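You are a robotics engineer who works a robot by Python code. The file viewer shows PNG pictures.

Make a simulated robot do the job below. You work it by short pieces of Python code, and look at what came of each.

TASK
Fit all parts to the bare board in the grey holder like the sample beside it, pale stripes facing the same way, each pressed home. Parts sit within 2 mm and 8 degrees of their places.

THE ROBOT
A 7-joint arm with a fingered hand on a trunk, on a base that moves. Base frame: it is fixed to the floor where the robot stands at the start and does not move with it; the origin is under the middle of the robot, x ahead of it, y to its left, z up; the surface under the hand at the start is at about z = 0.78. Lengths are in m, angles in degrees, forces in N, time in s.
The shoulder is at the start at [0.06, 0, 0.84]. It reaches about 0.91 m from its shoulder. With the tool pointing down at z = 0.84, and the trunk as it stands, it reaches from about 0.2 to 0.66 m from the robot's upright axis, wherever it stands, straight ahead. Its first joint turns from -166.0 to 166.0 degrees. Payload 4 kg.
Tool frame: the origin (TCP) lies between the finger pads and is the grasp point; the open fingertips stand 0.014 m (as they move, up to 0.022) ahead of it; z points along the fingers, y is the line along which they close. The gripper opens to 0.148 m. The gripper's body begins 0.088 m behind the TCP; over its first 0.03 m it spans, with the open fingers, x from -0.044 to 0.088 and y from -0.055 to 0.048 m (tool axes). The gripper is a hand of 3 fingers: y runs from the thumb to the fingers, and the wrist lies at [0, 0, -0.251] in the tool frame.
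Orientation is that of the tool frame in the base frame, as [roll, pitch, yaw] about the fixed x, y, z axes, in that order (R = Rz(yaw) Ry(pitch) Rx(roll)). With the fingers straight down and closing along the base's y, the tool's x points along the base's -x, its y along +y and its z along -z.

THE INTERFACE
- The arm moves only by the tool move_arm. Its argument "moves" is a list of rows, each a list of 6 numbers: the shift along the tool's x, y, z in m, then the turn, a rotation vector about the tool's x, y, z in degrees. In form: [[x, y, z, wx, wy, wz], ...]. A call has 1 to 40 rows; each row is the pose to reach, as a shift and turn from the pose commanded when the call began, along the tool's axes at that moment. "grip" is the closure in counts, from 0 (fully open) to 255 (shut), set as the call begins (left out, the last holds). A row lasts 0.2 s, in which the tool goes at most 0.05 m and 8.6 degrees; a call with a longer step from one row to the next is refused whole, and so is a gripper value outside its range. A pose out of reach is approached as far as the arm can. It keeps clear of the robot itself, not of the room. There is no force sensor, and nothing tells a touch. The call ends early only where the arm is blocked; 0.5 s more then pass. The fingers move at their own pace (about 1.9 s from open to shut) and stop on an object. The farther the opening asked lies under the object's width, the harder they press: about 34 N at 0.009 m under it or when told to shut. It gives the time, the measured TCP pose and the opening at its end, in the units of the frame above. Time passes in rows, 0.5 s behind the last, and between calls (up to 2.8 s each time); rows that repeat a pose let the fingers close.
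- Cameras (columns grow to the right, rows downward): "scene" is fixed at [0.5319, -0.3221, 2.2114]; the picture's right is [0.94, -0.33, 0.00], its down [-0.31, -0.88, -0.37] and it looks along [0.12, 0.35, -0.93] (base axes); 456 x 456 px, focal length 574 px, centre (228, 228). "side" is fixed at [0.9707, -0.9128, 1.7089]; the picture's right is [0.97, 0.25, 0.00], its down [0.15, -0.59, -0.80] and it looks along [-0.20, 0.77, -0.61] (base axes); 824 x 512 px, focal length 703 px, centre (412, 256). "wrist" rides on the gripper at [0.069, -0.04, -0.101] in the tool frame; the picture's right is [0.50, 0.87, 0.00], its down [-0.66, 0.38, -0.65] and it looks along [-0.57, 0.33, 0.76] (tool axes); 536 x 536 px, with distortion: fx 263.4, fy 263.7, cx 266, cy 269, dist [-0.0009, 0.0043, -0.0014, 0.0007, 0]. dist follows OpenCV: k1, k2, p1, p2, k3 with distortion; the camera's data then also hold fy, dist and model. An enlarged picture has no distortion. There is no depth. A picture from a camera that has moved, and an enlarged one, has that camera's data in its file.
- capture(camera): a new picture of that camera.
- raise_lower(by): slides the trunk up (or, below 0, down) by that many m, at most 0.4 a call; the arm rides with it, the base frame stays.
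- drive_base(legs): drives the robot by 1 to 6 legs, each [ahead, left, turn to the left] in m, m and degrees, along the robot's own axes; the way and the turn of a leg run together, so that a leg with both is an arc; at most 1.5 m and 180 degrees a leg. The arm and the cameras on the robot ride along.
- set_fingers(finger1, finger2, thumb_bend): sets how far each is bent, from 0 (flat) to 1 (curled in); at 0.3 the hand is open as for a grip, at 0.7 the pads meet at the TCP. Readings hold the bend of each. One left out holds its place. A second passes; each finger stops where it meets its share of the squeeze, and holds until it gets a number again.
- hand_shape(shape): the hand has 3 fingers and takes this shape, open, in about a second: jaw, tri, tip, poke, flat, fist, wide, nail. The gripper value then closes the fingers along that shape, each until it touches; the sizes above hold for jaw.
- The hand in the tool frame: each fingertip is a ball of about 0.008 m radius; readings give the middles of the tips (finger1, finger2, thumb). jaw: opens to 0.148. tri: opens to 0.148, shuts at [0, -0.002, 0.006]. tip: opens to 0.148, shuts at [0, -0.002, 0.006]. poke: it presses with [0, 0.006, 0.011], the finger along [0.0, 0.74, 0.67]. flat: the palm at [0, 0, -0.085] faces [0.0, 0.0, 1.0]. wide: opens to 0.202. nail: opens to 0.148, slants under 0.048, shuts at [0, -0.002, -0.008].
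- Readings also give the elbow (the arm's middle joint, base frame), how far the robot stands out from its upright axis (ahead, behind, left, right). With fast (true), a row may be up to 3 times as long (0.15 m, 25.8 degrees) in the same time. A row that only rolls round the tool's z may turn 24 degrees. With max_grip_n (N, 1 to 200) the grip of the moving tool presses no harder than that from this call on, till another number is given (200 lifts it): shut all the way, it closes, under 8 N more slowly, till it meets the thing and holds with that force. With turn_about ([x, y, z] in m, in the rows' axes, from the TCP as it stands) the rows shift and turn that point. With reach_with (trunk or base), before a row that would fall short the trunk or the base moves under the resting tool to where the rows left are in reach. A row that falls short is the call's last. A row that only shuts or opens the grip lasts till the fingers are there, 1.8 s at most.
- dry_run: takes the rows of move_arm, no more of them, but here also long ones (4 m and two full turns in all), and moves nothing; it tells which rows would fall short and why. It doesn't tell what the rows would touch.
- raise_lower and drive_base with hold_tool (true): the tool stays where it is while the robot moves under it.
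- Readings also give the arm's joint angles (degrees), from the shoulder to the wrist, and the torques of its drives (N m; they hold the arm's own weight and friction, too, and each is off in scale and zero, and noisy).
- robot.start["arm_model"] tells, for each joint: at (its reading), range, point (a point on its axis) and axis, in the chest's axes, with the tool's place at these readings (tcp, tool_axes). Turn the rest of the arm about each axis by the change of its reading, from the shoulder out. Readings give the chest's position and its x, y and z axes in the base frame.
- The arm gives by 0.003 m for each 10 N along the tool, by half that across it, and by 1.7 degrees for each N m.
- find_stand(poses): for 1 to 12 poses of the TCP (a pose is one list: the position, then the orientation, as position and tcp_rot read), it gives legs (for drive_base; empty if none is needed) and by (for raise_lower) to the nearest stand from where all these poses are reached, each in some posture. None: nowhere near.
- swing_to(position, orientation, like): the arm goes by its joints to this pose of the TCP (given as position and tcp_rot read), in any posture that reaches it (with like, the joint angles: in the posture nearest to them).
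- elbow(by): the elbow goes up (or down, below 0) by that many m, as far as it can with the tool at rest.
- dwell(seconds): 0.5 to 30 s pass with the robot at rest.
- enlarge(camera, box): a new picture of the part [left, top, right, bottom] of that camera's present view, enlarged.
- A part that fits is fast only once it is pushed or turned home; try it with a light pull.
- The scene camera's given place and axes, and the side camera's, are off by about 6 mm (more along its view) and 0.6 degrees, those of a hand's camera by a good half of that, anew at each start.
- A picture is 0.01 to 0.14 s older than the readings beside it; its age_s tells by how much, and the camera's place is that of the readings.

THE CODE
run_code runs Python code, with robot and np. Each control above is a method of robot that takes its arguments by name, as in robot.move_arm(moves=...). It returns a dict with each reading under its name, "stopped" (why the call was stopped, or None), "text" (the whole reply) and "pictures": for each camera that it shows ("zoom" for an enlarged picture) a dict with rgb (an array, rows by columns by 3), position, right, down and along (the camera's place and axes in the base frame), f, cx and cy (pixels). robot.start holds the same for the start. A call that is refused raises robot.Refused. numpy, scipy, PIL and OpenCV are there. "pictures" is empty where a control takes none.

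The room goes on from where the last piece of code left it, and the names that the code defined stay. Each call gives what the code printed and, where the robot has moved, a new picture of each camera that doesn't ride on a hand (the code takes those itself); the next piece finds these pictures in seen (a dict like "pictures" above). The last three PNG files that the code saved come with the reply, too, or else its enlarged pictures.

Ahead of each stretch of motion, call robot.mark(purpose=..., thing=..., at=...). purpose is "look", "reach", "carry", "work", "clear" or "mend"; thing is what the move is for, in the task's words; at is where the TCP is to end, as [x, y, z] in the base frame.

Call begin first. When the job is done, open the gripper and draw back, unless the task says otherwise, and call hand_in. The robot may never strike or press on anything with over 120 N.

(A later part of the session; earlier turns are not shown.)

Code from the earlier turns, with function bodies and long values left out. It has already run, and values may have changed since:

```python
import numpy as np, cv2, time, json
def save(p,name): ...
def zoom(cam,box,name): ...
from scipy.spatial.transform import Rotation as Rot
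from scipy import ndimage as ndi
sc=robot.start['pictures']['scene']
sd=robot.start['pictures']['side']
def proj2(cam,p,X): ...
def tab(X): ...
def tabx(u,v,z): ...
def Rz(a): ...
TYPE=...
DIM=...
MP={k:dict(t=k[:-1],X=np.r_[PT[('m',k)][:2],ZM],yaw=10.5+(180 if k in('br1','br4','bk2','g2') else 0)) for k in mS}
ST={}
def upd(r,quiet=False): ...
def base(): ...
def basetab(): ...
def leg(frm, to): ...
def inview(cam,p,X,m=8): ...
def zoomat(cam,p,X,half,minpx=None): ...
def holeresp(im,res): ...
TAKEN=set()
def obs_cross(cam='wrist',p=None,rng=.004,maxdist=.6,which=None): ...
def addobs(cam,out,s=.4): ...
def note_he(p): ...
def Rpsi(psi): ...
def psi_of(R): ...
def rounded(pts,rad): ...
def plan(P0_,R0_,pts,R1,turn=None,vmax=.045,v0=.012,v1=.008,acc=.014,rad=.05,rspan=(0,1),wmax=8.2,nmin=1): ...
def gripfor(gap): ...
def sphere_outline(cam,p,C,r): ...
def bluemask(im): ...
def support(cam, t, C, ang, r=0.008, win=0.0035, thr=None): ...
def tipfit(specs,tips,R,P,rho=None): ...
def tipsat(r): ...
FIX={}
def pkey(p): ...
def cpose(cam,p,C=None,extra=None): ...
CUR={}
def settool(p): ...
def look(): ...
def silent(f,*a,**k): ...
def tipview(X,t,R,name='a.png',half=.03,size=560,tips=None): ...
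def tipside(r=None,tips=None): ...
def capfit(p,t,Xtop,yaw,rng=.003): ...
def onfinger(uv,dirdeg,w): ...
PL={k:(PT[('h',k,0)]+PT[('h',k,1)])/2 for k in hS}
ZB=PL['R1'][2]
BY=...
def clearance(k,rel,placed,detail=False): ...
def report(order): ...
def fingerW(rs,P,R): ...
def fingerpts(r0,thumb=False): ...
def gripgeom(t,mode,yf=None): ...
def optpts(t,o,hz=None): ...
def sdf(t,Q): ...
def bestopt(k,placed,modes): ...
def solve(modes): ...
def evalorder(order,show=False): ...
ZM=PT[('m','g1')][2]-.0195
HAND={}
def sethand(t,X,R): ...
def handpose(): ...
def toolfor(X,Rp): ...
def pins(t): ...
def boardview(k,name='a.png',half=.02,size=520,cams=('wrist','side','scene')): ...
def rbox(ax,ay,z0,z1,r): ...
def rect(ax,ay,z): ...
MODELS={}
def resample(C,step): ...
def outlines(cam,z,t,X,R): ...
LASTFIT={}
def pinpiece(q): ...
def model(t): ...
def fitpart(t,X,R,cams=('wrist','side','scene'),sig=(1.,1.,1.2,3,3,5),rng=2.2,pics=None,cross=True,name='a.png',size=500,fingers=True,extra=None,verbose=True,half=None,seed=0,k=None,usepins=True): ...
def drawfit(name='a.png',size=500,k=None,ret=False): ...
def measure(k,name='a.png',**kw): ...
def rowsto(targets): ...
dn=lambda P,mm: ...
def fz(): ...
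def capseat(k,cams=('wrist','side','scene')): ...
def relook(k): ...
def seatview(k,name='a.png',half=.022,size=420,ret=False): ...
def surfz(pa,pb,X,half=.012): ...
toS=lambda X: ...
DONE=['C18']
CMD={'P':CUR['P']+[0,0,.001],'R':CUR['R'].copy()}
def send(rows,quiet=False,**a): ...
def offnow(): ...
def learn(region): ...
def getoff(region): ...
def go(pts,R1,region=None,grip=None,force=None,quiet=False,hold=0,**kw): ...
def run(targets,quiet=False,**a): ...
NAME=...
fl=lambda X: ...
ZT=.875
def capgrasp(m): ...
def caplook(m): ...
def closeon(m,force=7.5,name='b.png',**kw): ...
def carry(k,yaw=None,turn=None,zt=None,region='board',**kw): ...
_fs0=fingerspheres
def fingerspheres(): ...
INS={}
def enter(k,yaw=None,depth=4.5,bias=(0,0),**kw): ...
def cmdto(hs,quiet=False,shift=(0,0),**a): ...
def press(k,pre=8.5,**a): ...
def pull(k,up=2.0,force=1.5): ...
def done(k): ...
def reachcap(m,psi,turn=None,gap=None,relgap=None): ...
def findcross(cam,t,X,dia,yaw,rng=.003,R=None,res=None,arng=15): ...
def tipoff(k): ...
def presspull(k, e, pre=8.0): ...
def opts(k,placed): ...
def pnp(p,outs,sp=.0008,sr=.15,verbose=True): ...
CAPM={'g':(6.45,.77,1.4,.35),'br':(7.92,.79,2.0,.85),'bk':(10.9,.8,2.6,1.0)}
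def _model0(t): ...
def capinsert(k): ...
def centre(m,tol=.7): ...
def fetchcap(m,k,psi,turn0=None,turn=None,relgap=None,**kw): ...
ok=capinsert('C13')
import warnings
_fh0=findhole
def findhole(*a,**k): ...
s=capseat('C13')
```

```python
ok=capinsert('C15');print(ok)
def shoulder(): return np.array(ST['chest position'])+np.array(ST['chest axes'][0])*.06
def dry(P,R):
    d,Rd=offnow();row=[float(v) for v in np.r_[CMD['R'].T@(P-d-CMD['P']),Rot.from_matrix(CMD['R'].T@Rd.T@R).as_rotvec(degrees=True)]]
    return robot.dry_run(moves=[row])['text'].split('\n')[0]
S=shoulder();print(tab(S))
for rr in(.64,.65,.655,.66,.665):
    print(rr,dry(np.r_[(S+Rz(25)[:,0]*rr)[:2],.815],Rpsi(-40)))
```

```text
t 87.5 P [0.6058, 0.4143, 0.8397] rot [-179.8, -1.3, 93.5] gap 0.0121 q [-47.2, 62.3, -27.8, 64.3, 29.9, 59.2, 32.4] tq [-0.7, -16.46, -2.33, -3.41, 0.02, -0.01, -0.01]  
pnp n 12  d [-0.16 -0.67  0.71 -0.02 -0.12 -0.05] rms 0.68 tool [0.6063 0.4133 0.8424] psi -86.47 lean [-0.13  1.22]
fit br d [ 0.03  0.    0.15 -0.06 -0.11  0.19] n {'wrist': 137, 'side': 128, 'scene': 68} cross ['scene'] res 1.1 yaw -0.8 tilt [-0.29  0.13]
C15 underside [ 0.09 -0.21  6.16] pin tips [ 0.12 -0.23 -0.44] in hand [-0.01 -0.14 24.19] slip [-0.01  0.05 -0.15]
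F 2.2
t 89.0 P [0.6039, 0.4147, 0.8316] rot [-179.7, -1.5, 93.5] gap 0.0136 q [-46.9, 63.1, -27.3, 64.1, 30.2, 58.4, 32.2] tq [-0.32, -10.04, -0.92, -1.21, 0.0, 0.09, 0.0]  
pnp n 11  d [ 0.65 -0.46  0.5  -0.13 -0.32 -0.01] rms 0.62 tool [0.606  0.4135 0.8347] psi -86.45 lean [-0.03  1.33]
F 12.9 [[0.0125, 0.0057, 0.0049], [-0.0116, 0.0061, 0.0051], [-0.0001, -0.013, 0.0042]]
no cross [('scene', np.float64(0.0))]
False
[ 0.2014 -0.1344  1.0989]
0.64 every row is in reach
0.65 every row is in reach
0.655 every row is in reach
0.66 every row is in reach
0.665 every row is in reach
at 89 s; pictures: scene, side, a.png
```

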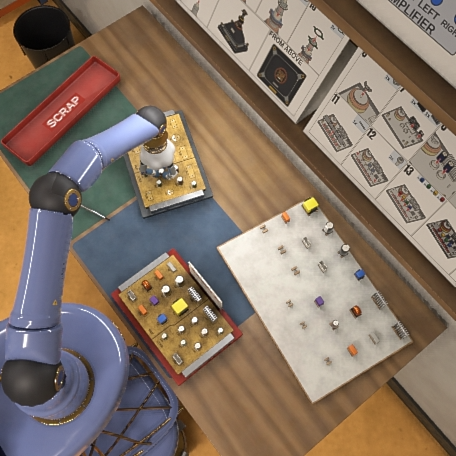

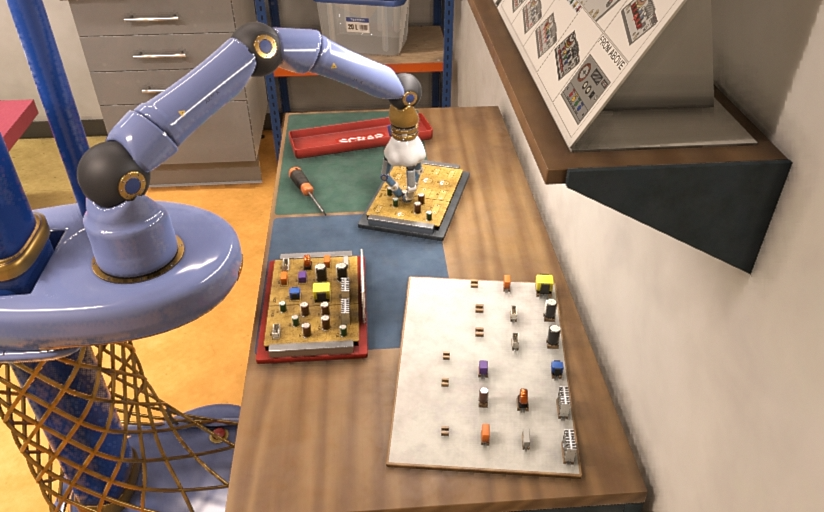

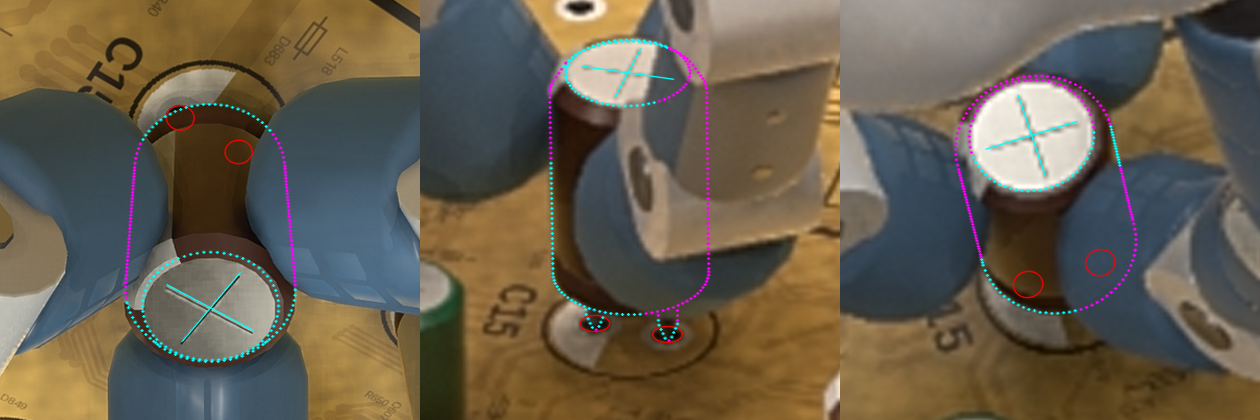

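```python
def boxseat(k,cams=('wrist','side','scene'),name='c.png',fingers=True,yaw=None):
    t=TYPE[k];X,R=fitpart(t,PL[k]+[0,0,.0006],Rz(BY if yaw is None else yaw),cams=cams,sig=(.35,.35,1.5,.8,.8,1.),rng=2.6,usepins=False,name=name,size=360,fingers=fingers,verbose=False)
    e=(X-PL[k])*1000;print(k,'seat (outline)',e.round(2),'tilt',np.degrees(R[:2,2]).round(1),'yaw',round((np.degrees(np.arctan2(R[1,0],R[0,0]))-BY+90)%180-90,1));return e
_cs0=capseat
def capseat(k,cams=('wrist','side','scene')):
    s=_cs0(k,cams)
    return s if s is not None else boxseat(k,cams)
s=capseat('C15')
if s[2]<.6:
    s=pull('C15',up=3.6)
    if s[2]<.6: done('C15')
print(DONE)
```

```text
no cross [('scene', np.float64(0.0))]
C15 seat (outline) [-0.   -0.05  0.21] tilt [-0.6  0.5] yaw 0.1
t 90.5 P [0.6047, 0.4143, 0.8387] rot [-179.4, -1.5, 93.6] gap 0.0127 q [-46.7, 62.5, -27.3, 64.3, 30.0, 59.1, 32.2] tq [-0.17, -18.68, -3.49, -3.9, -0.04, 0.0, -0.03]  
pnp n 12  d [ 0.68 -1.15 -0.93  0.01 -0.1   0.01] rms 0.67 tool [0.6065 0.4133 0.8394] psi -86.46 lean [-0.55  1.46]
pull F -1.5 [[0.0132, 0.0071, 0.0063], [-0.0129, 0.006, 0.006], [0.0, -0.0156, 0.0058]]
no cross [('scene', np.float64(0.0))]
C15 seat (outline) [-0.02 -0.14  0.22] tilt [-0.1  0.5] yaw 0.2
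['C18', 'C17', 'C19', 'C14', 'C13', 'C15']
at 90 s; pictures: scene, side, c.png
```

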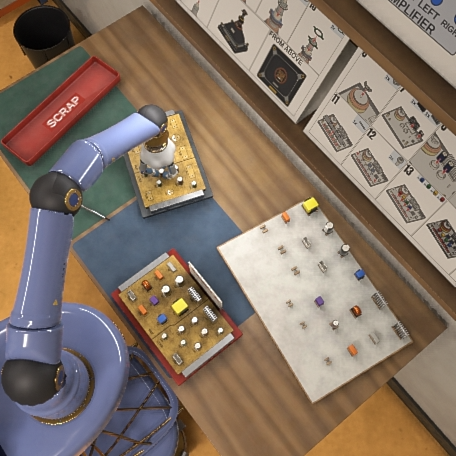

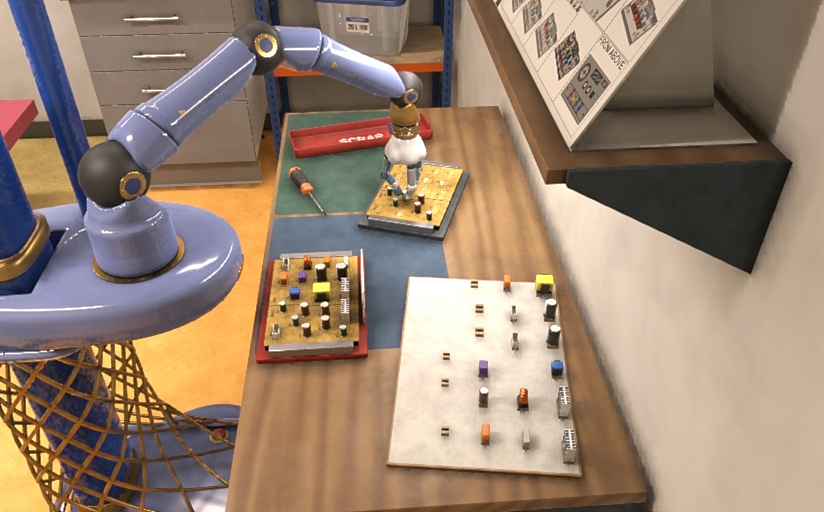

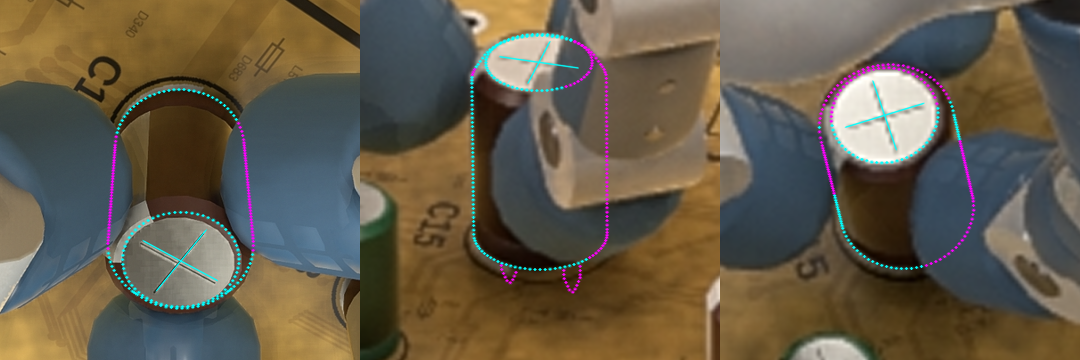

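```python
def reachcap(m,psi,turn=None,gap=None,relgap=None):
    G=capgrasp(m);t=MP[m]['t'];gap=gap or DIM[t][0]/1000+.0115
    if relgap:
        robot.mark(purpose='clear',thing=NAME[TYPE[DONE[-1]]]+' '+DONE[-1],at=fl(CUR['P']+[0,0,.022]));h=INS['cmd'];cmdto([h+1,h+7,h+16,h+24],grip=gripfor(relgap),quiet=True);CUR['P']=CUR['P']+[0,0,.023]
    robot.mark(purpose='reach',thing=NAME[t],at=fl(G))
    go([np.r_[CUR['P'][:2],ZT],np.r_[G[:2],ZT],G],Rpsi(psi),region='mat',grip=gripfor(gap),turn=turn,rspan=(.09,.88),rad=.03,v0=.003 if not relgap else .012,v1=.005)
    e=caplook(m);learn('mat');return e
ZT=.88
fetchcap('br4','C16',-117,turn=165,rspan=(.07,.9))
```

```text
t 94.6 P [0.8817, -0.1196, 0.8219] rot [-179.8, 0.2, 62.9] gap 0.0261 q [14.2, 78.2, -34.3, 34.8, 35.1, 73.2, 11.8] tq [-0.57, -19.38, -2.25, -3.28, 0.0, -0.06, -0.02]  
pnp n 1  d [ 0.92 -0.54  0.45 -0.05 -0.05  0.03] rms 0.13 tool [ 0.8832 -0.1199  0.8241] psi -117.06 lean [-0.19 -0.16]
seen ['br4'] error mm [-1.2   1.04  1.06] gap 0.0261
offset mat [-0.3  0.6  0.6] [-0.09  0.19  0.01]
no cross [('scene', np.float64(0.0))]
C15 seat (outline) [-0.08 -0.22  1.17] tilt [ 0.1 -0.3] yaw -0.1
t 95.1 P [0.8836, -0.121, 0.8214] rot [-179.9, 0.2, 62.9] gap 0.0261 q [14.5, 78.5, -34.3, 34.0, 35.0, 73.4, 11.9] tq [0.25, -18.23, -2.28, -3.93, -0.02, 0.1, -0.01]  
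pnp n 1  d [ 0.46 -0.36  0.3  -0.03 -0.03  0.02] rms 0.08 tool [ 0.884  -0.1216  0.8234] psi -117.06 lean [-0.18 -0.18]
seen ['br4'] error mm [-0.42 -0.61  0.34] gap 0.0261
t 96.2 P [0.8836, -0.1212, 0.8212] rot [-179.8, 0.2, 62.9] gap 0.0115 q [14.5, 78.6, -34.3, 34.0, 35.0, 73.4, 11.9] tq [-0.28, -18.82, -2.52, -3.74, 0.02, 0.07, -0.05]  
[[0.0107, 0.0057, 0.0059], [-0.0118, 0.0058, 0.0053], [-0.0005, -0.0128, 0.0065]]
fit br d [-1.09 -1.68 -1.72  1.    0.8  -3.44] n {'wrist': 135, 'side': 65} cross ['wrist'] res 0.4 yaw -172.94 tilt [ 0.77 -1.02]
in hand [-1.02 -0.33 26.86]
t 102.1 P [0.6077, 0.3579, 0.8504] rot [178.8, 0.5, -125.1] gap 0.0119 q [-27.8, 51.6, 2.0, 78.4, -0.3, 49.5, -97.2] tq [-0.16, -15.92, 0.45, -3.81, -0.11, -0.1, 0.03]  
pnp n 5  d [ 1.   -1.37  0.46  0.05  0.02 -0.35] rms 0.28 tool [0.6092 0.3566 0.8523] psi 54.57 lean [-0.73  1.26]
fit br d [-0.16 -1.08  2.    0.6  -0.29 -1.1 ] n {'wrist': 135, 'side': 153, 'scene': 39} cross ['wrist', 'side'] res 2.7 yaw -2.4 tilt [ 0.02 -0.58]
C16 underside [-1.53 -0.07 15.45] pin tips [-1.54 -0.01  8.85] in hand [-0.2  -0.75 24.83] slip [ 0.81 -0.43 -2.02]
offset board [-1.1  0.6  1.4] [-0.09  0.15 -0.26]
at 102 s; pictures: scene, side, c.png, b.png, a.png
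```

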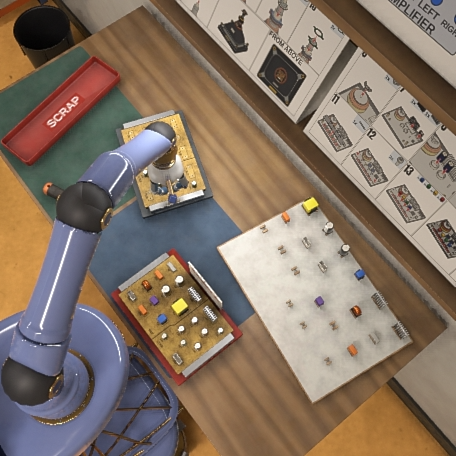

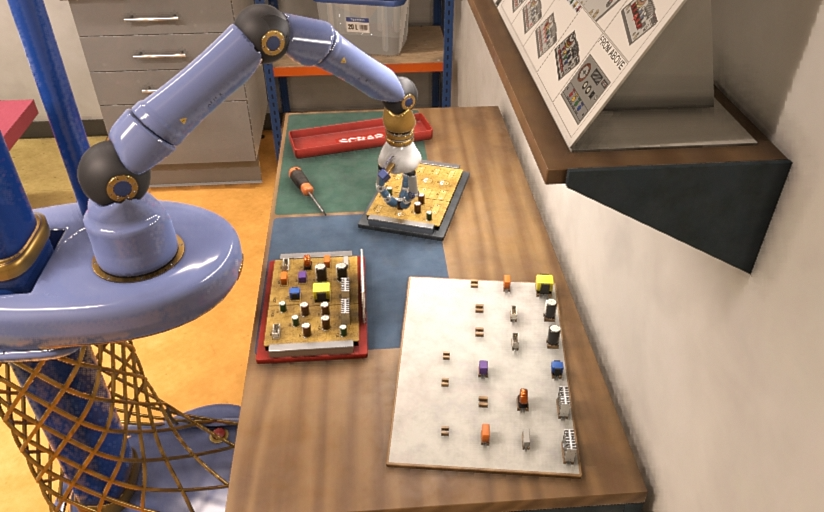

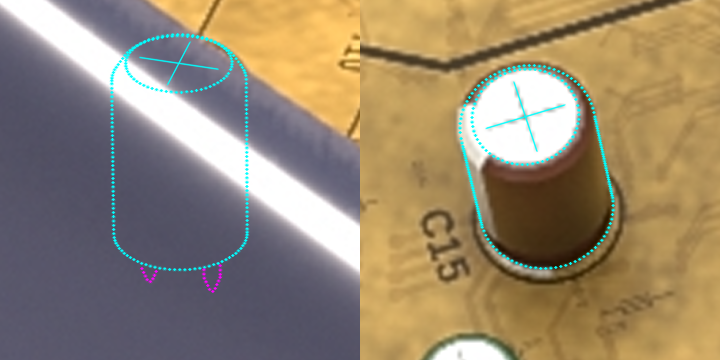

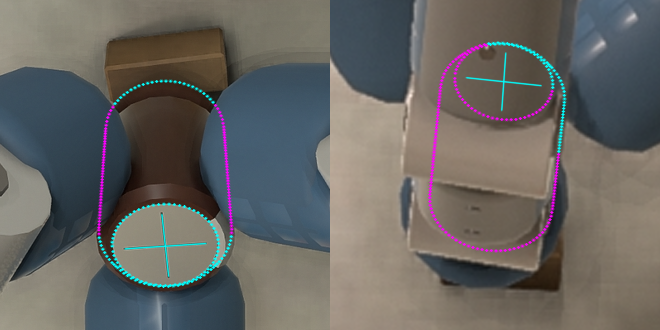

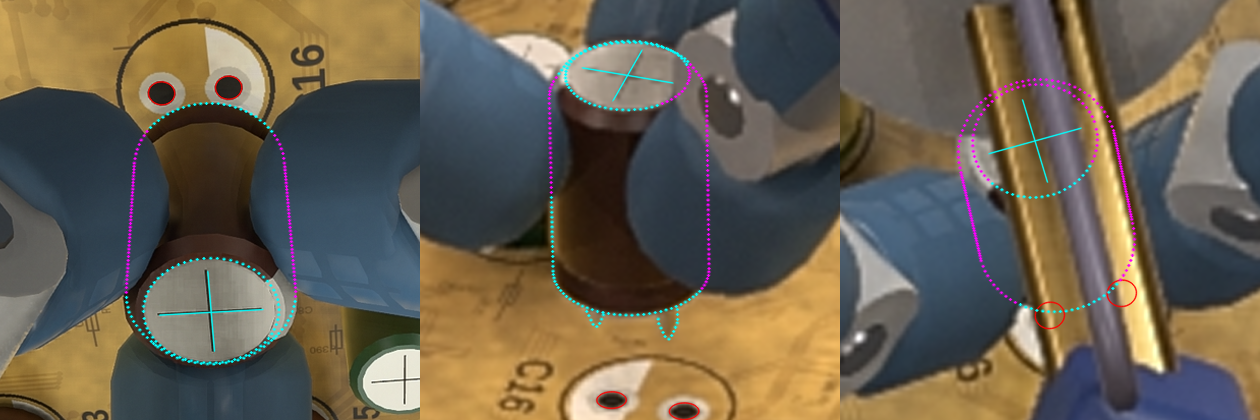

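```python
def fingerspheres():
    T=lambda q:CUR['P']+CUR['R']@np.array(q);ex=[np.r_[T([0,0,-z]),r] for z,r in((.105,.048),(.135,.04),(.17,.036),(.21,.038),(.25,.045))]
    for a in(30,150,270):
        e=Rz(a)[:,0];ex+=[np.r_[T(e*r-[0,0,z]),.0115] for r,z in zip(np.linspace(.047,.04,7),np.linspace(.04,.085,7))]
    e=Rz(-30)[:,0];ex+=[np.r_[T(e*r-[0,0,.115]),.012] for r in(.045,.055,.065,.075)]+[np.r_[T(e*.088-[0,0,.108]),.02]]
    E=np.array(ST['elbow']);ex+=[np.r_[q,.055] for q in np.linspace(shoulder(),E,10)]+[np.r_[q,.05] for q in np.linspace(E,T([0,0,-.251]),10)]
    return np.vstack([_fs0(),ex])
def closeon(m,force=7.5,name='b.png',**kw):
    pre=CUR['p'];r=send([[0.]*6],grip=255,max_grip_n=force);print(r['fingertips'])
    p=look();FIX[pkey(p)]=cpose('wrist',pre);settool(p);TAKEN.add(m)
    X,R=fitpart(MP[m]['t'],MP[m]['X']+[0,0,.0007],Rz(MP[m]['yaw']),sig=(.7,.7,.4,2,2,4),name=name,size=330,usepins=False,**kw);sethand(MP[m]['t'],X,R)
    print('in hand',(HAND['X']*1000).round(2));return X,R
X,R=measure('C16',sig=(.6,.6,.8,2,2,3),size=420,name='b.png')
ok=capinsert('C16');print(ok)
```

```text
pnp n 5  d [ 1.   -1.37  0.46  0.05  0.02 -0.35] rms 0.28 tool [0.6092 0.3566 0.8523] psi 54.57 lean [-0.73  1.26]
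fit br d [ 0.05 -0.08  0.16  0.72  0.48  0.12] n {'wrist': 0, 'side': 152, 'scene': 0} cross ['wrist', 'side'] res 0.4 yaw -2.28 tilt [ 0.5 -1.3]
C16 underside [-1.58  0.   15.61] pin tips [-1.64  0.15  9.01] in hand [-0.24 -0.66 24.68] slip [-0.04  0.09 -0.16]
t 103.2 P [0.6097, 0.3584, 0.8401] rot [179.9, 0.0, -123.5] gap 0.0121 q [-28.5, 53.3, 1.7, 77.4, -1.6, 49.5, -97.6] tq [-0.23, -13.86, 0.03, -2.83, -0.05, 0.08, 0.02]  
pnp n 4  d [ 1.08 -1.73 -0.   -0.02  0.    0.01] rms 0.39 tool [0.6105 0.3566 0.8413] psi 56.59 lean [-0.14 -0.01]
fit br d [ 0.2   0.08  0.59  1.91 -0.75 -0.65] n {'wrist': 0, 'side': 143, 'scene': 0} cross ['wrist', 'side'] res 0.7 yaw -0.93 tilt [-0.85 -1.94]
C16 underside [ 0.27 -0.03  5.19] pin tips [ 0.37  0.2  -1.4 ] in hand [-0.85 -0.7  24.08] slip [-0.61 -0.04 -0.6 ]
F 3.7
t 104.5 P [0.6112, 0.3572, 0.8332] rot [179.9, 0.1, -123.5] gap 0.0125 q [-28.5, 54.2, 1.7, 77.0, -1.8, 48.9, -97.4] tq [-0.43, -8.05, -0.35, -0.84, -0.12, -0.35, 0.03]  
pnp n 4  d [ 0.48  0.   -0.05 -0.07 -0.02 -0.01] rms 0.26 tool [0.6106 0.3574 0.8349] psi 56.58 lean [-0.02  0.09]
F 14.0 [[0.0107, 0.0057, 0.0059], [-0.0114, 0.0064, 0.004], [-0.0001, -0.0136, 0.0051]]
C16 top off mm [0.09 0.2  0.  ] miss [0.05 0.05] [('wrist', np.float64(0.0)), ('side', np.float64(0.5))]
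t 105.8 P [0.6092, 0.3572, 0.8361] rot [179.9, 0.0, -123.5] gap 0.0119 q [-28.4, 53.5, 1.8, 77.4, -1.8, 49.3, -97.4] tq [-0.44, -17.29, -0.05, -4.06, -0.07, 0.32, -0.04]  
pnp n 4  d [ 0.5  -0.75  0.06 -0.06  0.    0.  ] rms 0.29 tool [0.6103 0.357  0.838 ] psi 56.54 lean [-0.16 -0.04]
pull F -2.4 [[0.0123, 0.0054, 0.0056], [-0.0132, 0.0071, 0.0053], [0.0, -0.0152, 0.0058]]
C16 top off mm [-0.03 -0.01  0.05] miss [0.08 0.08] [('wrist', np.float64(0.0)), ('side', np.float64(0.0))]
True
at 106 s; pictures: scene, side, b.png, a.png
```

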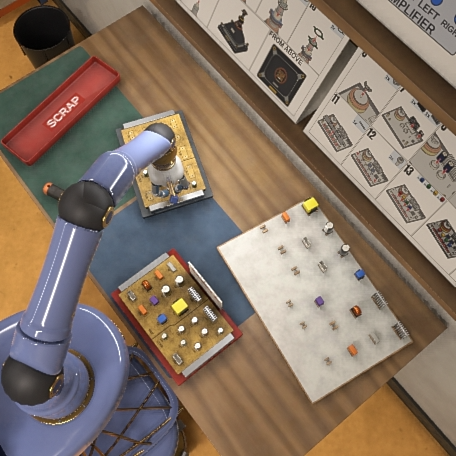

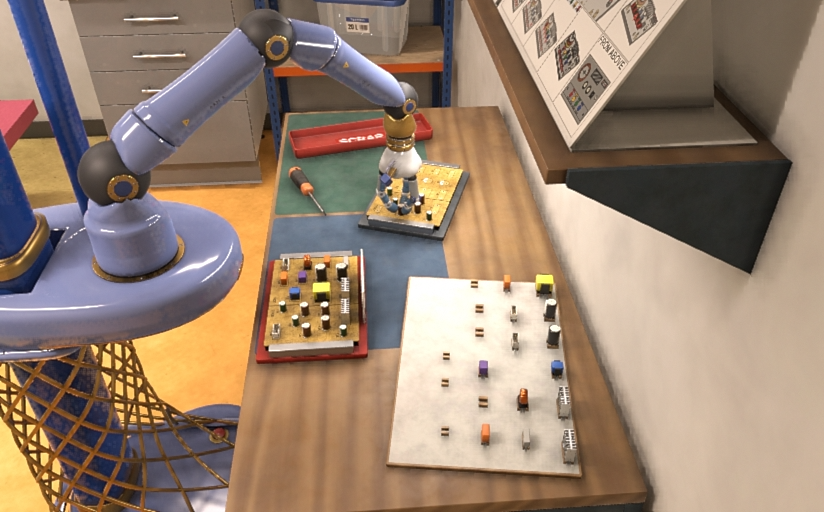

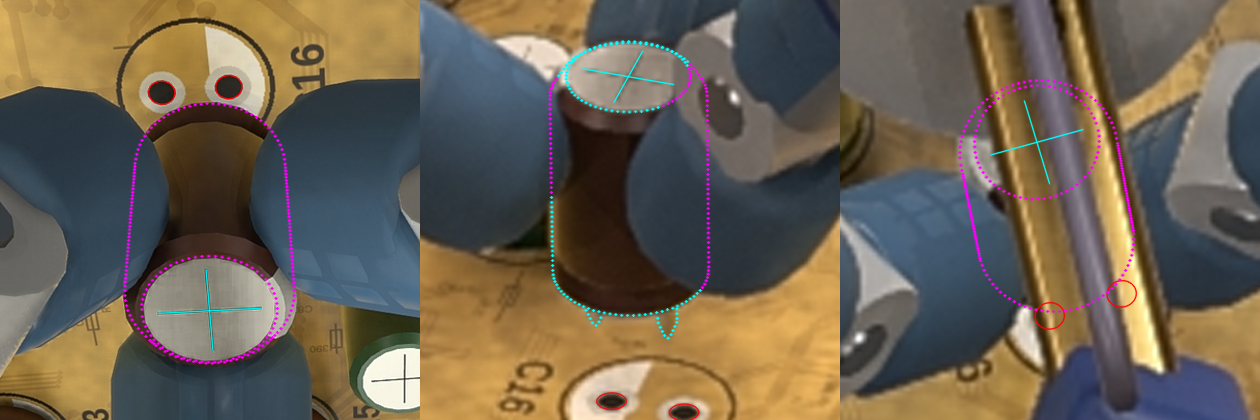

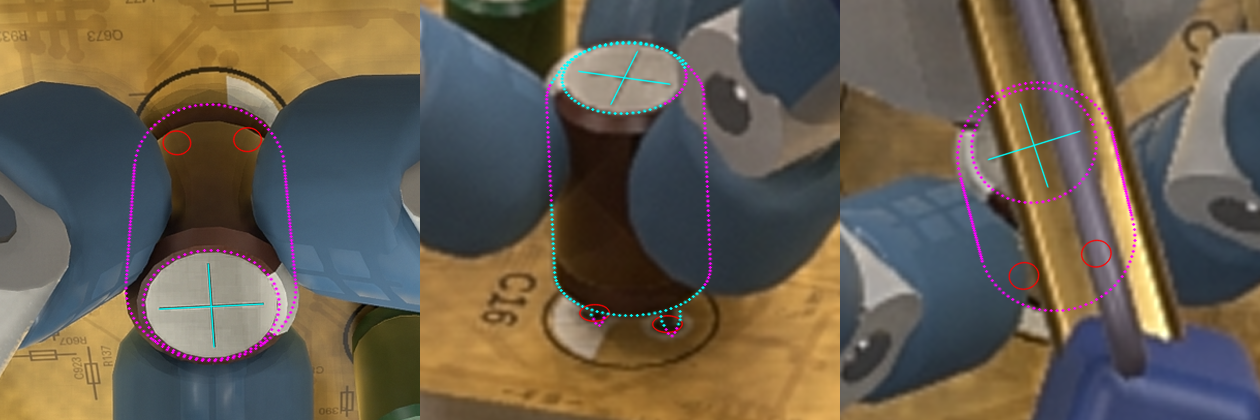

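```python
def occluders(cam):
    F=fingerspheres()
    if cam=='wrist':
        o,_=cpose('wrist',CUR['p']);d=np.linalg.norm(F[:,:3]-o,axis=1);F=F[(d>F[:,3]+.02)&(F[:,3]<.015)]
    return F
def partocc(cam,z,W,skip):
    # samples hidden behind parts already on the board
    o,_=cpose(cam,z);hid=np.zeros(len(W),bool)
    for n in DONE:
        if n==skip or np.linalg.norm(PL[n]-W.mean(0))>.08: continue
        for s in np.linspace(.004,.07,34):
            D=o-W;Q=(W+D/np.linalg.norm(D,axis=1)[:,None]*s-PL[n])@Rz(BY)*1000;hid|=(sdf(TYPE[n],Q)<.5)
    return hid
def fitpart(t,X,R,cams=('wrist','side','scene'),sig=(1.,1.,1.2,3,3,5),rng=2.2,pics=None,cross=True,name='a.png',size=500,fingers=True,extra=None,verbose=True,half=None,seed=0,k=None,usepins=True):
    rs=np.random.RandomState(seed);H=DIM[t][2];c0=np.array([0,0,H/2]);half=half or max(DIM[t])/1000*.62+.006
    pics=pics or {c:zoomat(c,{'wrist':CUR.get('p'),'side':sd,'scene':sc}[c],X+R@c0/1000,half*1.3) for c in cams}
    FSS={c:occluders(c) if fingers else None for c in pics};X0,R0_=X.copy(),R.copy();sig=np.array(sig,float);x=np.zeros(6)
    own=min(PL,key=lambda n:np.linalg.norm(PL[n][:2]-X[:2]))
    def pose(x): Rn=Rot.from_rotvec(np.radians(x[3:])).as_matrix()@R0_;return X0+R0_@c0/1000+x[:3]/1000-Rn@c0/1000,Rn
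    CR=[]
    if cross and t in CAPM:
        for c,z in pics.items():
            Xt=X+R@[0,0,H/1000];r=findcross(c,z,Xt,DIM[t][0],0,.003,R=R,arng=12.5)
            if r is not None and r[2]>{'wrist':.09,'scene':.09,'side':.07}[c]:
                e=R@Rz(r[1])[:,0]*.003;CR.append((c,z,proj2(c,z,[r[0],r[0]+e,r[0]+np.cross(R[:,2],e)]),{'wrist':1.,'scene':.5,'side':.3}[c]))
    for it,rg in enumerate((rng,1.3,.7)):
        Xc,Rc_=pose(x);PR=[];JJ=[];used={};ss=np.arange(-rg-.3,rg+.31,.04);m=len(ss)//2
        for c,z in pics.items():
            FS=FSS[c]
            Q,T=outlines(c,z,t,Xc,Rc_);W=Q/1000@Rc_.T+Xc;o,Rcam=cpose(c,z);q=proj2(c,z,W);tq=proj2(c,z,W+T@Rc_.T*1e-4)-q;fs=np.linalg.norm(tq,axis=1);tq/=fs[:,None]+1e-12;n=np.c_[tq[:,1],-tq[:,0]]
            s=z['f']/((W-o)@Rcam)[:,2]/1000;ok=np.ones(len(W),bool);D=W-o;L=np.linalg.norm(D,axis=1);D/=L[:,None]
            if not usepins: ok&=Q[:,2]>-.05
            ok&=(W[:,2]>ZB-.0003)|(W[:,1]<.3)
            if W[0,1]>.3: ok&=~partocc(c,z,W,own)
            if FS is not None:
                al=(FS[:,:3]-o)@D.T;dd=np.sqrt(np.clip((np.linalg.norm(FS[:,:3]-o,axis=1)**2)[:,None]-al**2,0,None));ok&=~((dd<FS[:,3:]+.0002)&(al<L+.002)&(al>0)).any(0)
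            im=z['rgb'].astype(np.float32);G=q[:,None,None,:]+n[:,None,None,:]*(ss[None,:,None,None]*s[:,None,None,None])+tq[:,None,None,:]*(np.array([-.25,0,.25])[None,None,:,None]*s[:,None,None,None])-.5
            ok&=(q>4).all(1)&(q[:,0]<im.shape[1]-4)&(q[:,1]<im.shape[0]-4)
            pr=np.stack([ndi.map_coordinates(im[...,j],[G[...,1],G[...,0]],order=1,mode='nearest').mean(2) for j in range(3)],-1)
            g=np.linalg.norm(ndi.gaussian_filter1d(np.sqrt(pr+5),2.5 if c=='wrist' else 3.,axis=1,order=1),axis=2)/.04;g=g/(g.max(1,keepdims=True)+1.5)
            if t!='T11' and FS is not None:
                bl=((pr[...,2]-pr[...,0])/(pr.sum(2)+30)>.05)&(pr[...,1]>pr[...,0]*1.05)&(pr[...,2]>pr[...,1]);near=((dd<FS[:,3:]+.003)&(al<L+.002)).any(0);ok&=~(bl[:,m-12:m+13].any(1)&near)
            J=np.stack([((proj2(c,z,Q/1000@pose(x+dx)[1].T+pose(x+dx)[0])-q)*n).sum(1)/s/.01 for dx in np.eye(6)*.01],1)
            w={'wrist':1.,'side':.6,'scene':.5}[c]*np.where(Q[:,2]<3,2. if t in CAPM else 1.3,1.)*np.clip(fs/s*10,.3,1)
            PR.append((g*w[:,None])[ok]);JJ.append(J[ok]);used[c]=(Q,ok)
        PR=np.vstack(PR);JJ=np.vstack(JJ)
        def crres(x):
            Xn,Rn=pose(x);out=[]
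            for c,z,uv,w in CR:
                o,Rcam=cpose(c,z);s=z['f']/((Xn-o)@Rcam)[2]/1000;e=(proj2(c,z,np.array([[0,0,H],[3,0,H],[0,3,H]])/1000@Rn.T+Xn)-uv)/s
                d1=uv[1]-uv[0];d2=uv[2]-uv[0];cr=lambda a,b:(a[0]*b[1]-a[1]*b[0])/np.linalg.norm(b)
                out+=[e[0,0]*w/.07,e[0,1]*w/.07,cr(e[1]-e[0],d1)*w/.035,cr(e[2]-e[0],d2)*w/.035]
            if extra: out+=list(extra(Xn,Rn))
            return np.array(out)
        r0=crres(x);Jc=np.stack([(crres(x+dx)-r0)/.01 for dx in np.eye(6)*.01],1) if len(r0) else np.zeros((0,6))
        ar=np.arange(len(PR))
        def score(Dx,P):
            kk=np.clip((Dx@JJ.T-ss[0])/.04,0,len(ss)-1.001);i=kk.astype(int);f=kk-i;e=(P[ar,i]*(1-f)+P[ar,i+1]*f).sum(1)
            return e*(1.5 if t in CAPM else .8)-.5*(((x+Dx)/sig)**2).sum(1)-(4*(np.sqrt(1+((r0+Dx@Jc.T)/2)**2)-1)).sum(1)
        A=np.diag(1/sig**2)+Jc.T@Jc*.3+JJ.T@JJ*.02;C0=np.linalg.inv(A);cands=[]
        Ps=[ndi.gaussian_filter1d(PR,sg,axis=1) for sg in((9,5,3) if it==0 else (6,4,3))];Ps.append(PR if t in CAPM else Ps[2])
        for rep in range(4 if it<2 else 1):
            mu=-C0@(Jc.T@r0*.3);Cv=C0*(4,2,.7)[it]
            if rep: mu=rs.multivariate_normal(mu,Cv*.6)
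            for gen in range(24):
                Dx=rs.multivariate_normal(mu,Cv,300);el=Dx[np.argsort(-score(Dx,Ps[min(3,gen//5+(rep%2))]))[:36]];Cv=.5*(el-mu).T@(el-mu)/36+.5*Cv;mu=el.mean(0)
            cands.append((score(mu[None],Ps[2])[0],mu))
        best=max(cands,key=lambda e:e[0]);x=x+best[1]
    X,R=pose(x)
    if verbose: print('fit',t,'d',x.round(2),'n',{c:int(v[1].sum()) for c,v in used.items()},[c[0] for c in CR] or '','yaw',round(np.degrees(np.arctan2(R[1,0],R[0,0])),2),'tilt',np.degrees(R[:2,2]).round(2))
    LASTFIT.update(t=t,X=X,R=R,pics=pics,used=used,half=half,score=best[0],n=len(PR))
    if name: drawfit(name,size,k)
    return X,R
def toroid(r=12.,th=13.,zc=16.,c=2.):
    a=np.radians(np.arange(0,360,12));return np.vstack([np.c_[a*0+s*x,rr*np.cos(a),zc+rr*np.sin(a)] for s in(-1,1) for x,rr in((th/2,r-c),(th/2-c*.3,r-c*.3),(th/2-c,r))])
PAR={'CX':dict(a=11,b=24,h=17.3,r=1.8),'K':dict(a=15,b=20,h=15.3,r=1.),'R':dict(a=10,b=28,h=11,r=1.),'CN':dict(a=11,b=26,h=12.2,r=.2),'HS':dict(a=14,b=38,h=29.3,r=.2),
 'L':dict(a=16,b=26,h=28,r=2.,th=13,R=12,hb=3),'T10':dict(a=32,b=36,h=26.3,r=2.,yb=25,ca=17.6,ch=23.7,ba=29,bb=32,hb=3),'T11':dict(a=19,b=23,h=17.3,r=1.8,yb=16,ca=10.5,ch=15.6,ba=17,bb=20.7,hb=2.5)}
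def build(t):
    p=PAR[t];z0=p.get('z0',0)
    if t in('CX','K','R'): M=[rbox(p['a'],p['b'],z0,p['h'],p['r'])],[]
    elif t=='CN': M=[rbox(p['a'],p['b'],z0,p['h'],p['r'])],[rect(p['a']-p.get('w',.9)*2,p['b']-p.get('w',.9)*2,p['h'])]
    elif t=='HS': M=[rbox(p['a'],p['b'],z0,p['h'],p['r'])],[np.array([[s*p.get('sp',1.5),-p['b']/2,p['h']],[s*p.get('sp',1.5),p['b']/2,p['h']]]) for s in(-1,1)]
    elif t=='L': M=[rbox(p['a'],p['b'],z0,p['hb'],.3),toroid(p['R'],p['th'],p['h']-p['R'],p['r'])],[]
    else: M=[rbox(p['a'],p['yb'],p['hb'],p['h'],p['r']),rbox(p['ca'],p['b'],p['hb'],p['ch'],.5),rbox(p['ba'],p['bb'],z0,p['hb'],.3)],[]
    MODELS[t]=M
for t in PAR: build(t)
boxes=['CXa','CXb','CNa','CNb','K','R','L','T10','T11','HSa','HSb'];rowsI=[]
for m in boxes:
    t=MP[m]['t'];X=np.r_[MP[m]['X'][:2]+[.0014,.0019],ZM] if 'fit' not in MP[m] else MP[m]['X']
    X,R=fitpart(t,X,Rz(10.5),cams=('side','scene'),sig=(1.5,1.5,.15,.05,.05,.1),rng=3,usepins=False,fingers=False,name=None);MP[m].update(X=np.r_[X[:2],ZM],fit=1,pics=LASTFIT['pics'])
    im=drawfit(size=270,ret=True);rowsI.append(np.vstack([im[:,:270],im[:,270:]]))
save(np.hstack(rowsI[:6]),'a.png');save(np.hstack(rowsI[6:]),'b.png')
```

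```text
fit CX d [ 1.22  0.57 -0.01  0.    0.   -0.01] n {'side': 165, 'scene': 162}  yaw 10.49 tilt [ 0. -0.]
fit CX d [ 0.95 -0.9   0.11  0.    0.01  0.  ] n {'side': 161, 'scene': 163}  yaw 10.5 tilt [ 0.01 -0.  ]
fit CN d [ 1.02  0.07  0.05 -0.01 -0.   -0.04] n {'side': 274, 'scene': 274}  yaw 10.46 tilt [-0.    0.01]
fit CN d [ 0.19 -0.36  0.07 -0.   -0.01 -0.04] n {'side': 274, 'scene': 274}  yaw 10.46 tilt [-0.01  0.  ]
fit K d [ 0.44 -0.6   0.1   0.   -0.    0.  ] n {'side': 160, 'scene': 161}  yaw 10.5 tilt [-0. -0.]
fit R d [ 0.34 -0.86  0.08  0.   -0.   -0.03] n {'side': 156, 'scene': 157}  yaw 10.47 tilt [-0. -0.]
fit L d [ 2.44  0.75  0.05  0.01  0.   -0.05] n {'side': 259, 'scene': 255}  yaw 10.45 tilt [ 0.   -0.01]
fit T10 d [ 0.8   0.26  0.15 -0.   -0.01  0.04] n {'side': 418, 'scene': 407}  yaw 10.54 tilt [-0.01  0.  ]
fit T11 d [ 1.38  0.98  0.14  0.    0.01 -0.  ] n {'side': 259, 'scene': 257}  yaw 10.5 tilt [ 0.01 -0.  ]
fit HS d [-0.46 -0.32  0.13  0.01 -0.01 -0.08] n {'side': 396, 'scene': 396}  yaw 10.42 tilt [-0.01 -0.01]
fit HS d [-0.34 -0.12  0.16  0.01 -0.01 -0.08] n {'side': 396, 'scene': 396}  yaw 10.42 tilt [-0.01 -0.01]
at 106 s; pictures: a.png, b.png
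```

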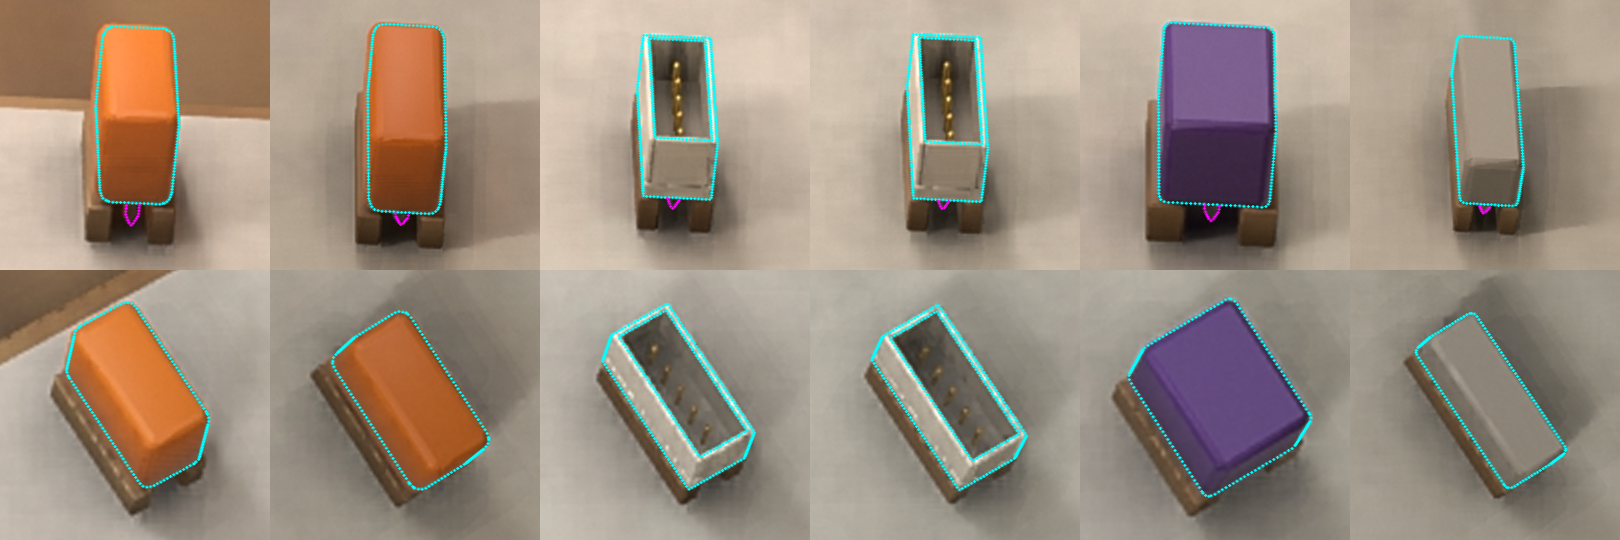

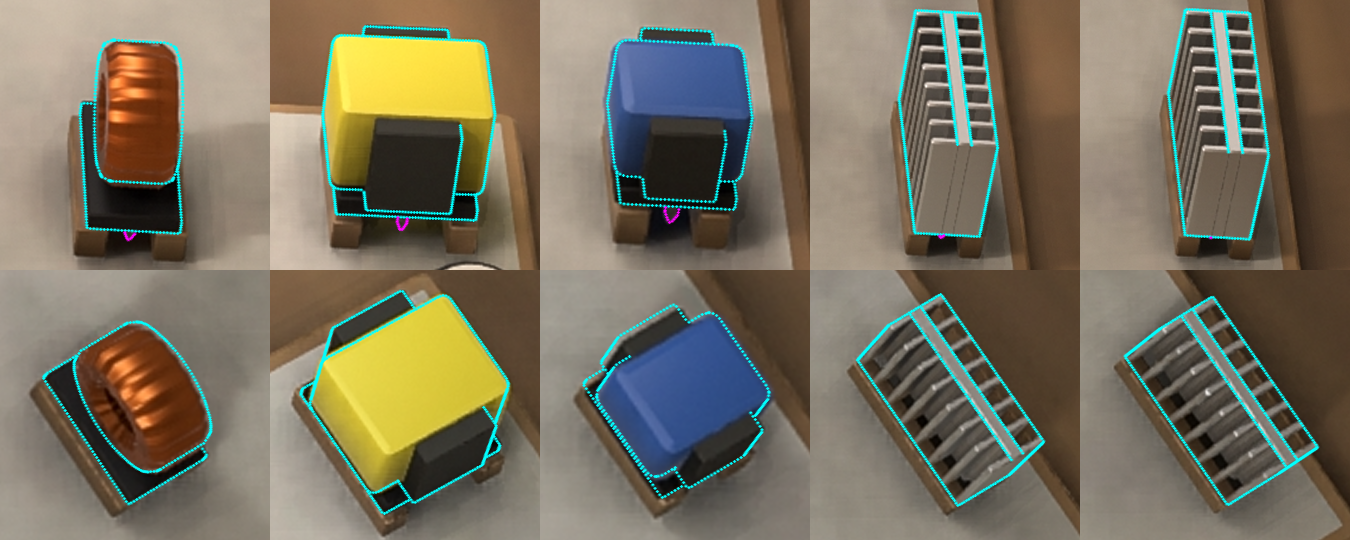

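```python
z=zoom('scene',[140,366,230,456],'a')
im=z['rgb'].copy()
for zz,col in((.1,(255,0,0)),(.2,(0,255,0))):
    for u in(.345,.365,.385):
        q=proj2('scene',z,[tabx(u,v,zz) for v in(-.1,-.5)]);cv2.line(im,tuple(q[0].astype(int).tolist()),tuple(q[1].astype(int).tolist()),col,1)
save(cv2.resize(np.hstack([z['rgb'],im]),None,fx=1.6,fy=1.6),'a.png');print(basetab(),tab(sc['position']))
```

```text
[ 0.1425 -0.1324 -0.5071] [ 0.3981 -0.4777  2.2114]
at 106 s; pictures: a.png
```

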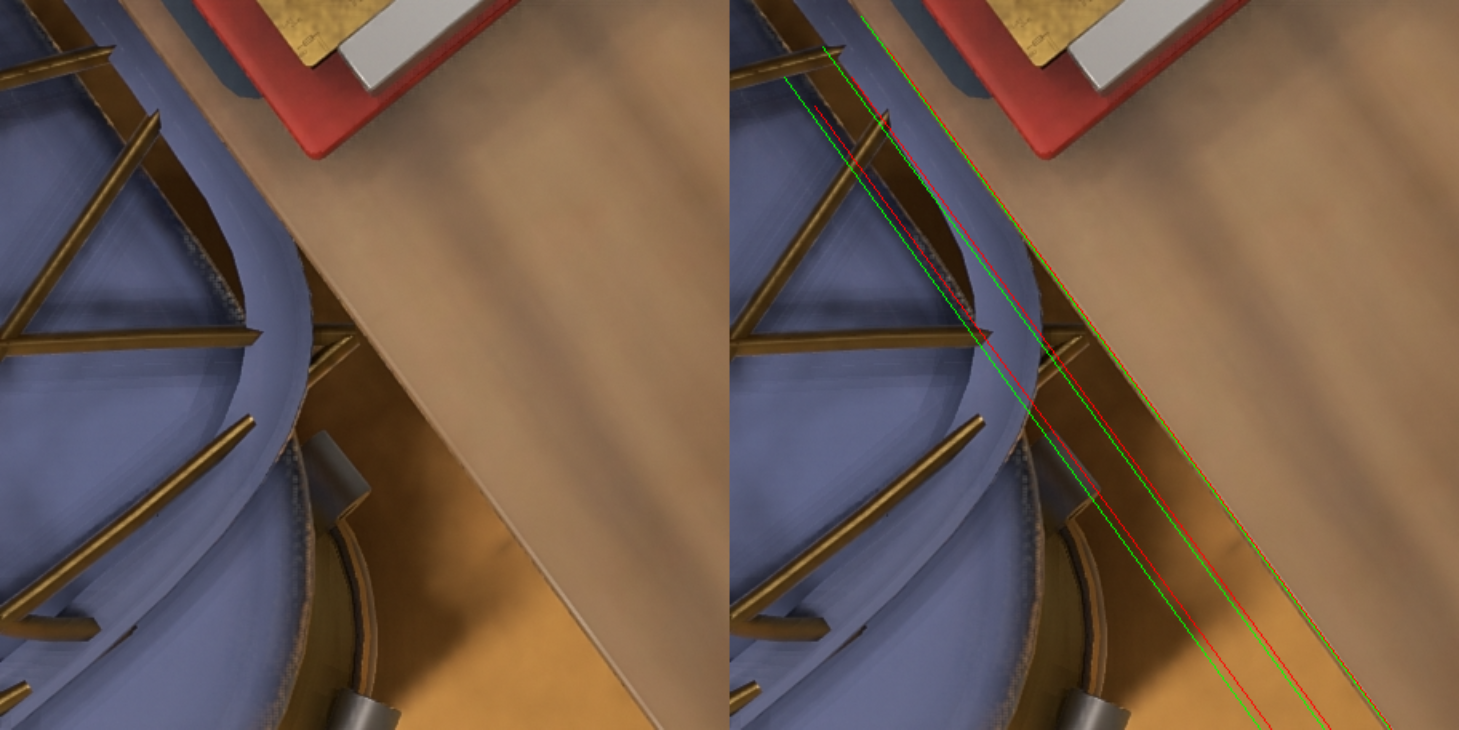

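```python
def chestT():
    x,y,hd=base();return np.array([x,y,0.]),Rz(hd)
def drive(*stands,**kw):
    legs=[];f=basetab()
    for s in stands: legs.append(leg(f,s));f=np.array(s,float)
    t0,R0_=chestT();r=upd(robot.drive_base(legs=legs,**kw),True);t1,R1_=chestT();Rm=R1_@R0_.T
    for D in(CMD,CUR): D['P']=t1+Rm@(D['P']-t0);D['R']=Rm@D['R']
    print('base',basetab(),'t',r['clock'],r['stopped'] or '','reading-CMD',((ST['P']-CMD['P'])*1000).round(1));return r
def clear(gap,zt=None,R1=None,to=None):
    zt=zt or ZT;k=DONE[-1];P=np.r_[CUR['P'][:2],zt];robot.mark(purpose='clear',thing=NAME[TYPE[k]]+' '+k,at=fl(P))
    go([P],CUR['R'] if R1 is None else R1,grip=gripfor(gap),v0=.003,v1=.012,quiet=True)
GRIP={'CX':dict(yc=4.5,hz=18.3,gap=27),'K':dict(yc=2.5,hz=16.5,gap=33),'R':dict(yc=7,hz=14,gap=26),'CN':dict(yc=5.5,hz=14.5,gap=27),'L':dict(yc=3,hz=24,gap=29),'HS':dict(yc=9.7,hz=29,gap=30),'T11':dict(yc=5,hz=17.5,gap=36),'T10':dict(yc=7,hz=25,gap=52)}
TGT={}
def boxgrasp(m,rel,reach=.652,X=None):
    t=MP[m]['t'];g=GRIP[t];X=MP[m]['X'] if X is None else X;R=Rpsi(MP[m]['yaw']+rel);C=X+[0,0,(g['hz']-6)/1000]-R[:,1]*g['yc']/1000   # middle of the tips
    S=shoulder();d=(C-S)*[1,1,0];L=np.linalg.norm(d);d/=L;th=np.arcsin(max(0,L-reach)/.257)
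    R=Rot.from_rotvec(np.cross(d,[0,0,1])*th).as_matrix()@R;P=C-R[:,2]*.006
    print(m,'distance',round(L,3),'lean',round(np.degrees(th),1));return P,R
def boxlook(m,name='b.png',rng=3.):
    p=look();t=MP[m]['t'];X0=MP[m]['X'];R0_=Rz(MP[m]['yaw'])
    X,R=fitpart(t,X0,R0_,cams=('wrist',),sig=(1.2,1.2,.6,.1,.1,.15),rng=rng,usepins=False,name=name,size=420,verbose=False)
    o,Rc=cpose('wrist',p);FIX[pkey(p)]=(o-(X-X0),Rc);settool(p);e=(CUR['P']-TGT['P'])*1000;print('camera shift',((X0-X)*1000).round(2),'error mm',e.round(2),'tips',ST['fingertips']);return e
def reachbox(m,rel,turn=None,lift=True,gap=None,zt=None,**kw):
    P,R=boxgrasp(m,rel,**kw);TGT.update(P=P,R=R,m=m);t=MP[m]['t'];robot.mark(purpose='reach',thing=NAME[t],at=fl(P));zt=zt or ZT
    pts=([np.r_[CUR['P'][:2],zt]] if lift else [])+[np.r_[P[:2],zt],P]
    go(pts,R,region='mat',grip=None if gap is False else gripfor((gap or GRIP[t]['gap'])/1000),turn=turn,rspan=(.09 if lift else 0,.88),rad=.03,v0=.003 if lift else .012,v1=.005)
    e=boxlook(m);learn('mat');return e
def centrebox(m,tol=.7):
    e=(CUR['P']-TGT['P'])*1000
    if np.hypot(*e[:2])>tol or abs(e[2])>1.3:
        run([(CUR['P']-e/1000*[.72,.72,.6],CUR['R'])]*2);e=boxlook(m,rng=2)
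    return e
clear(.027)
robot.mark(purpose='reach',thing='orange capacitor',at=fl(MP['CXa']['X']+[0,0,.018]))
drive((.163,-.098,0))
e=reachbox('CXa',0,lift=False)
for k in DONE: capseat(k,('side','scene'))
tipview(MP['CXa']['X'],'CX',Rz(10.5),size=420)
```

```text
base [ 0.1648 -0.0978  0.0148] t 107.9  reading-CMD [-2.   0.3 -2.7]
CXa distance 0.666 lean 3.1
t 110.7 P [0.8769, 0.1809, 0.8121] rot [179.8, 2.8, -169.3] gap 0.0269 q [-0.2, 77.1, -5.2, 33.4, 5.3, 66.9, -84.5] tq [-0.72, -19.42, -0.75, -4.09, -0.06, -0.16, -0.06]  
camera shift [ 2.06  0.1  -0.87] error mm [ 0.17 -0.89 -2.74] tips [[0.0186, 0.0103, 0.0061], [-0.0192, 0.0101, 0.0055], [0.0, -0.0204, 0.0061]]
offset mat [ 0.7 -1.5 -3. ] [-0.25  0.23  0.26]
C18 top off mm [0.   0.08 0.36] miss [0.01 0.01] [('side', np.float64(0.0)), ('scene', np.float64(-0.5))]
C17 top off mm [0.26 0.12 0.29] miss [0.01 0.01] [('side', np.float64(0.2)), ('scene', np.float64(0.0))]
C19 top off mm [0.14 0.02 0.34] miss [0.01 0.01] [('side', np.float64(0.2)), ('scene', np.float64(0.0))]
C14 top off mm [-0.19  0.16  0.12] miss [0.03 0.03] [('side', np.float64(0.0)), ('scene', np.float64(0.0))]
C13 top off mm [0.26 0.07 0.2 ] miss [0.02 0.02] [('side', np.float64(0.0)), ('scene', np.float64(-0.2))]
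C15 top off mm [0.01 0.08 0.27] miss [0. 0.] [('side', np.float64(0.0)), ('scene', np.float64(0.0))]
C16 top off mm [ 0.02 -0.07  0.21] miss [0.01 0.01] [('side', np.float64(-0.2)), ('scene', np.float64(0.2))]
at 111 s; pictures: scene, side, b.png, a.png
```

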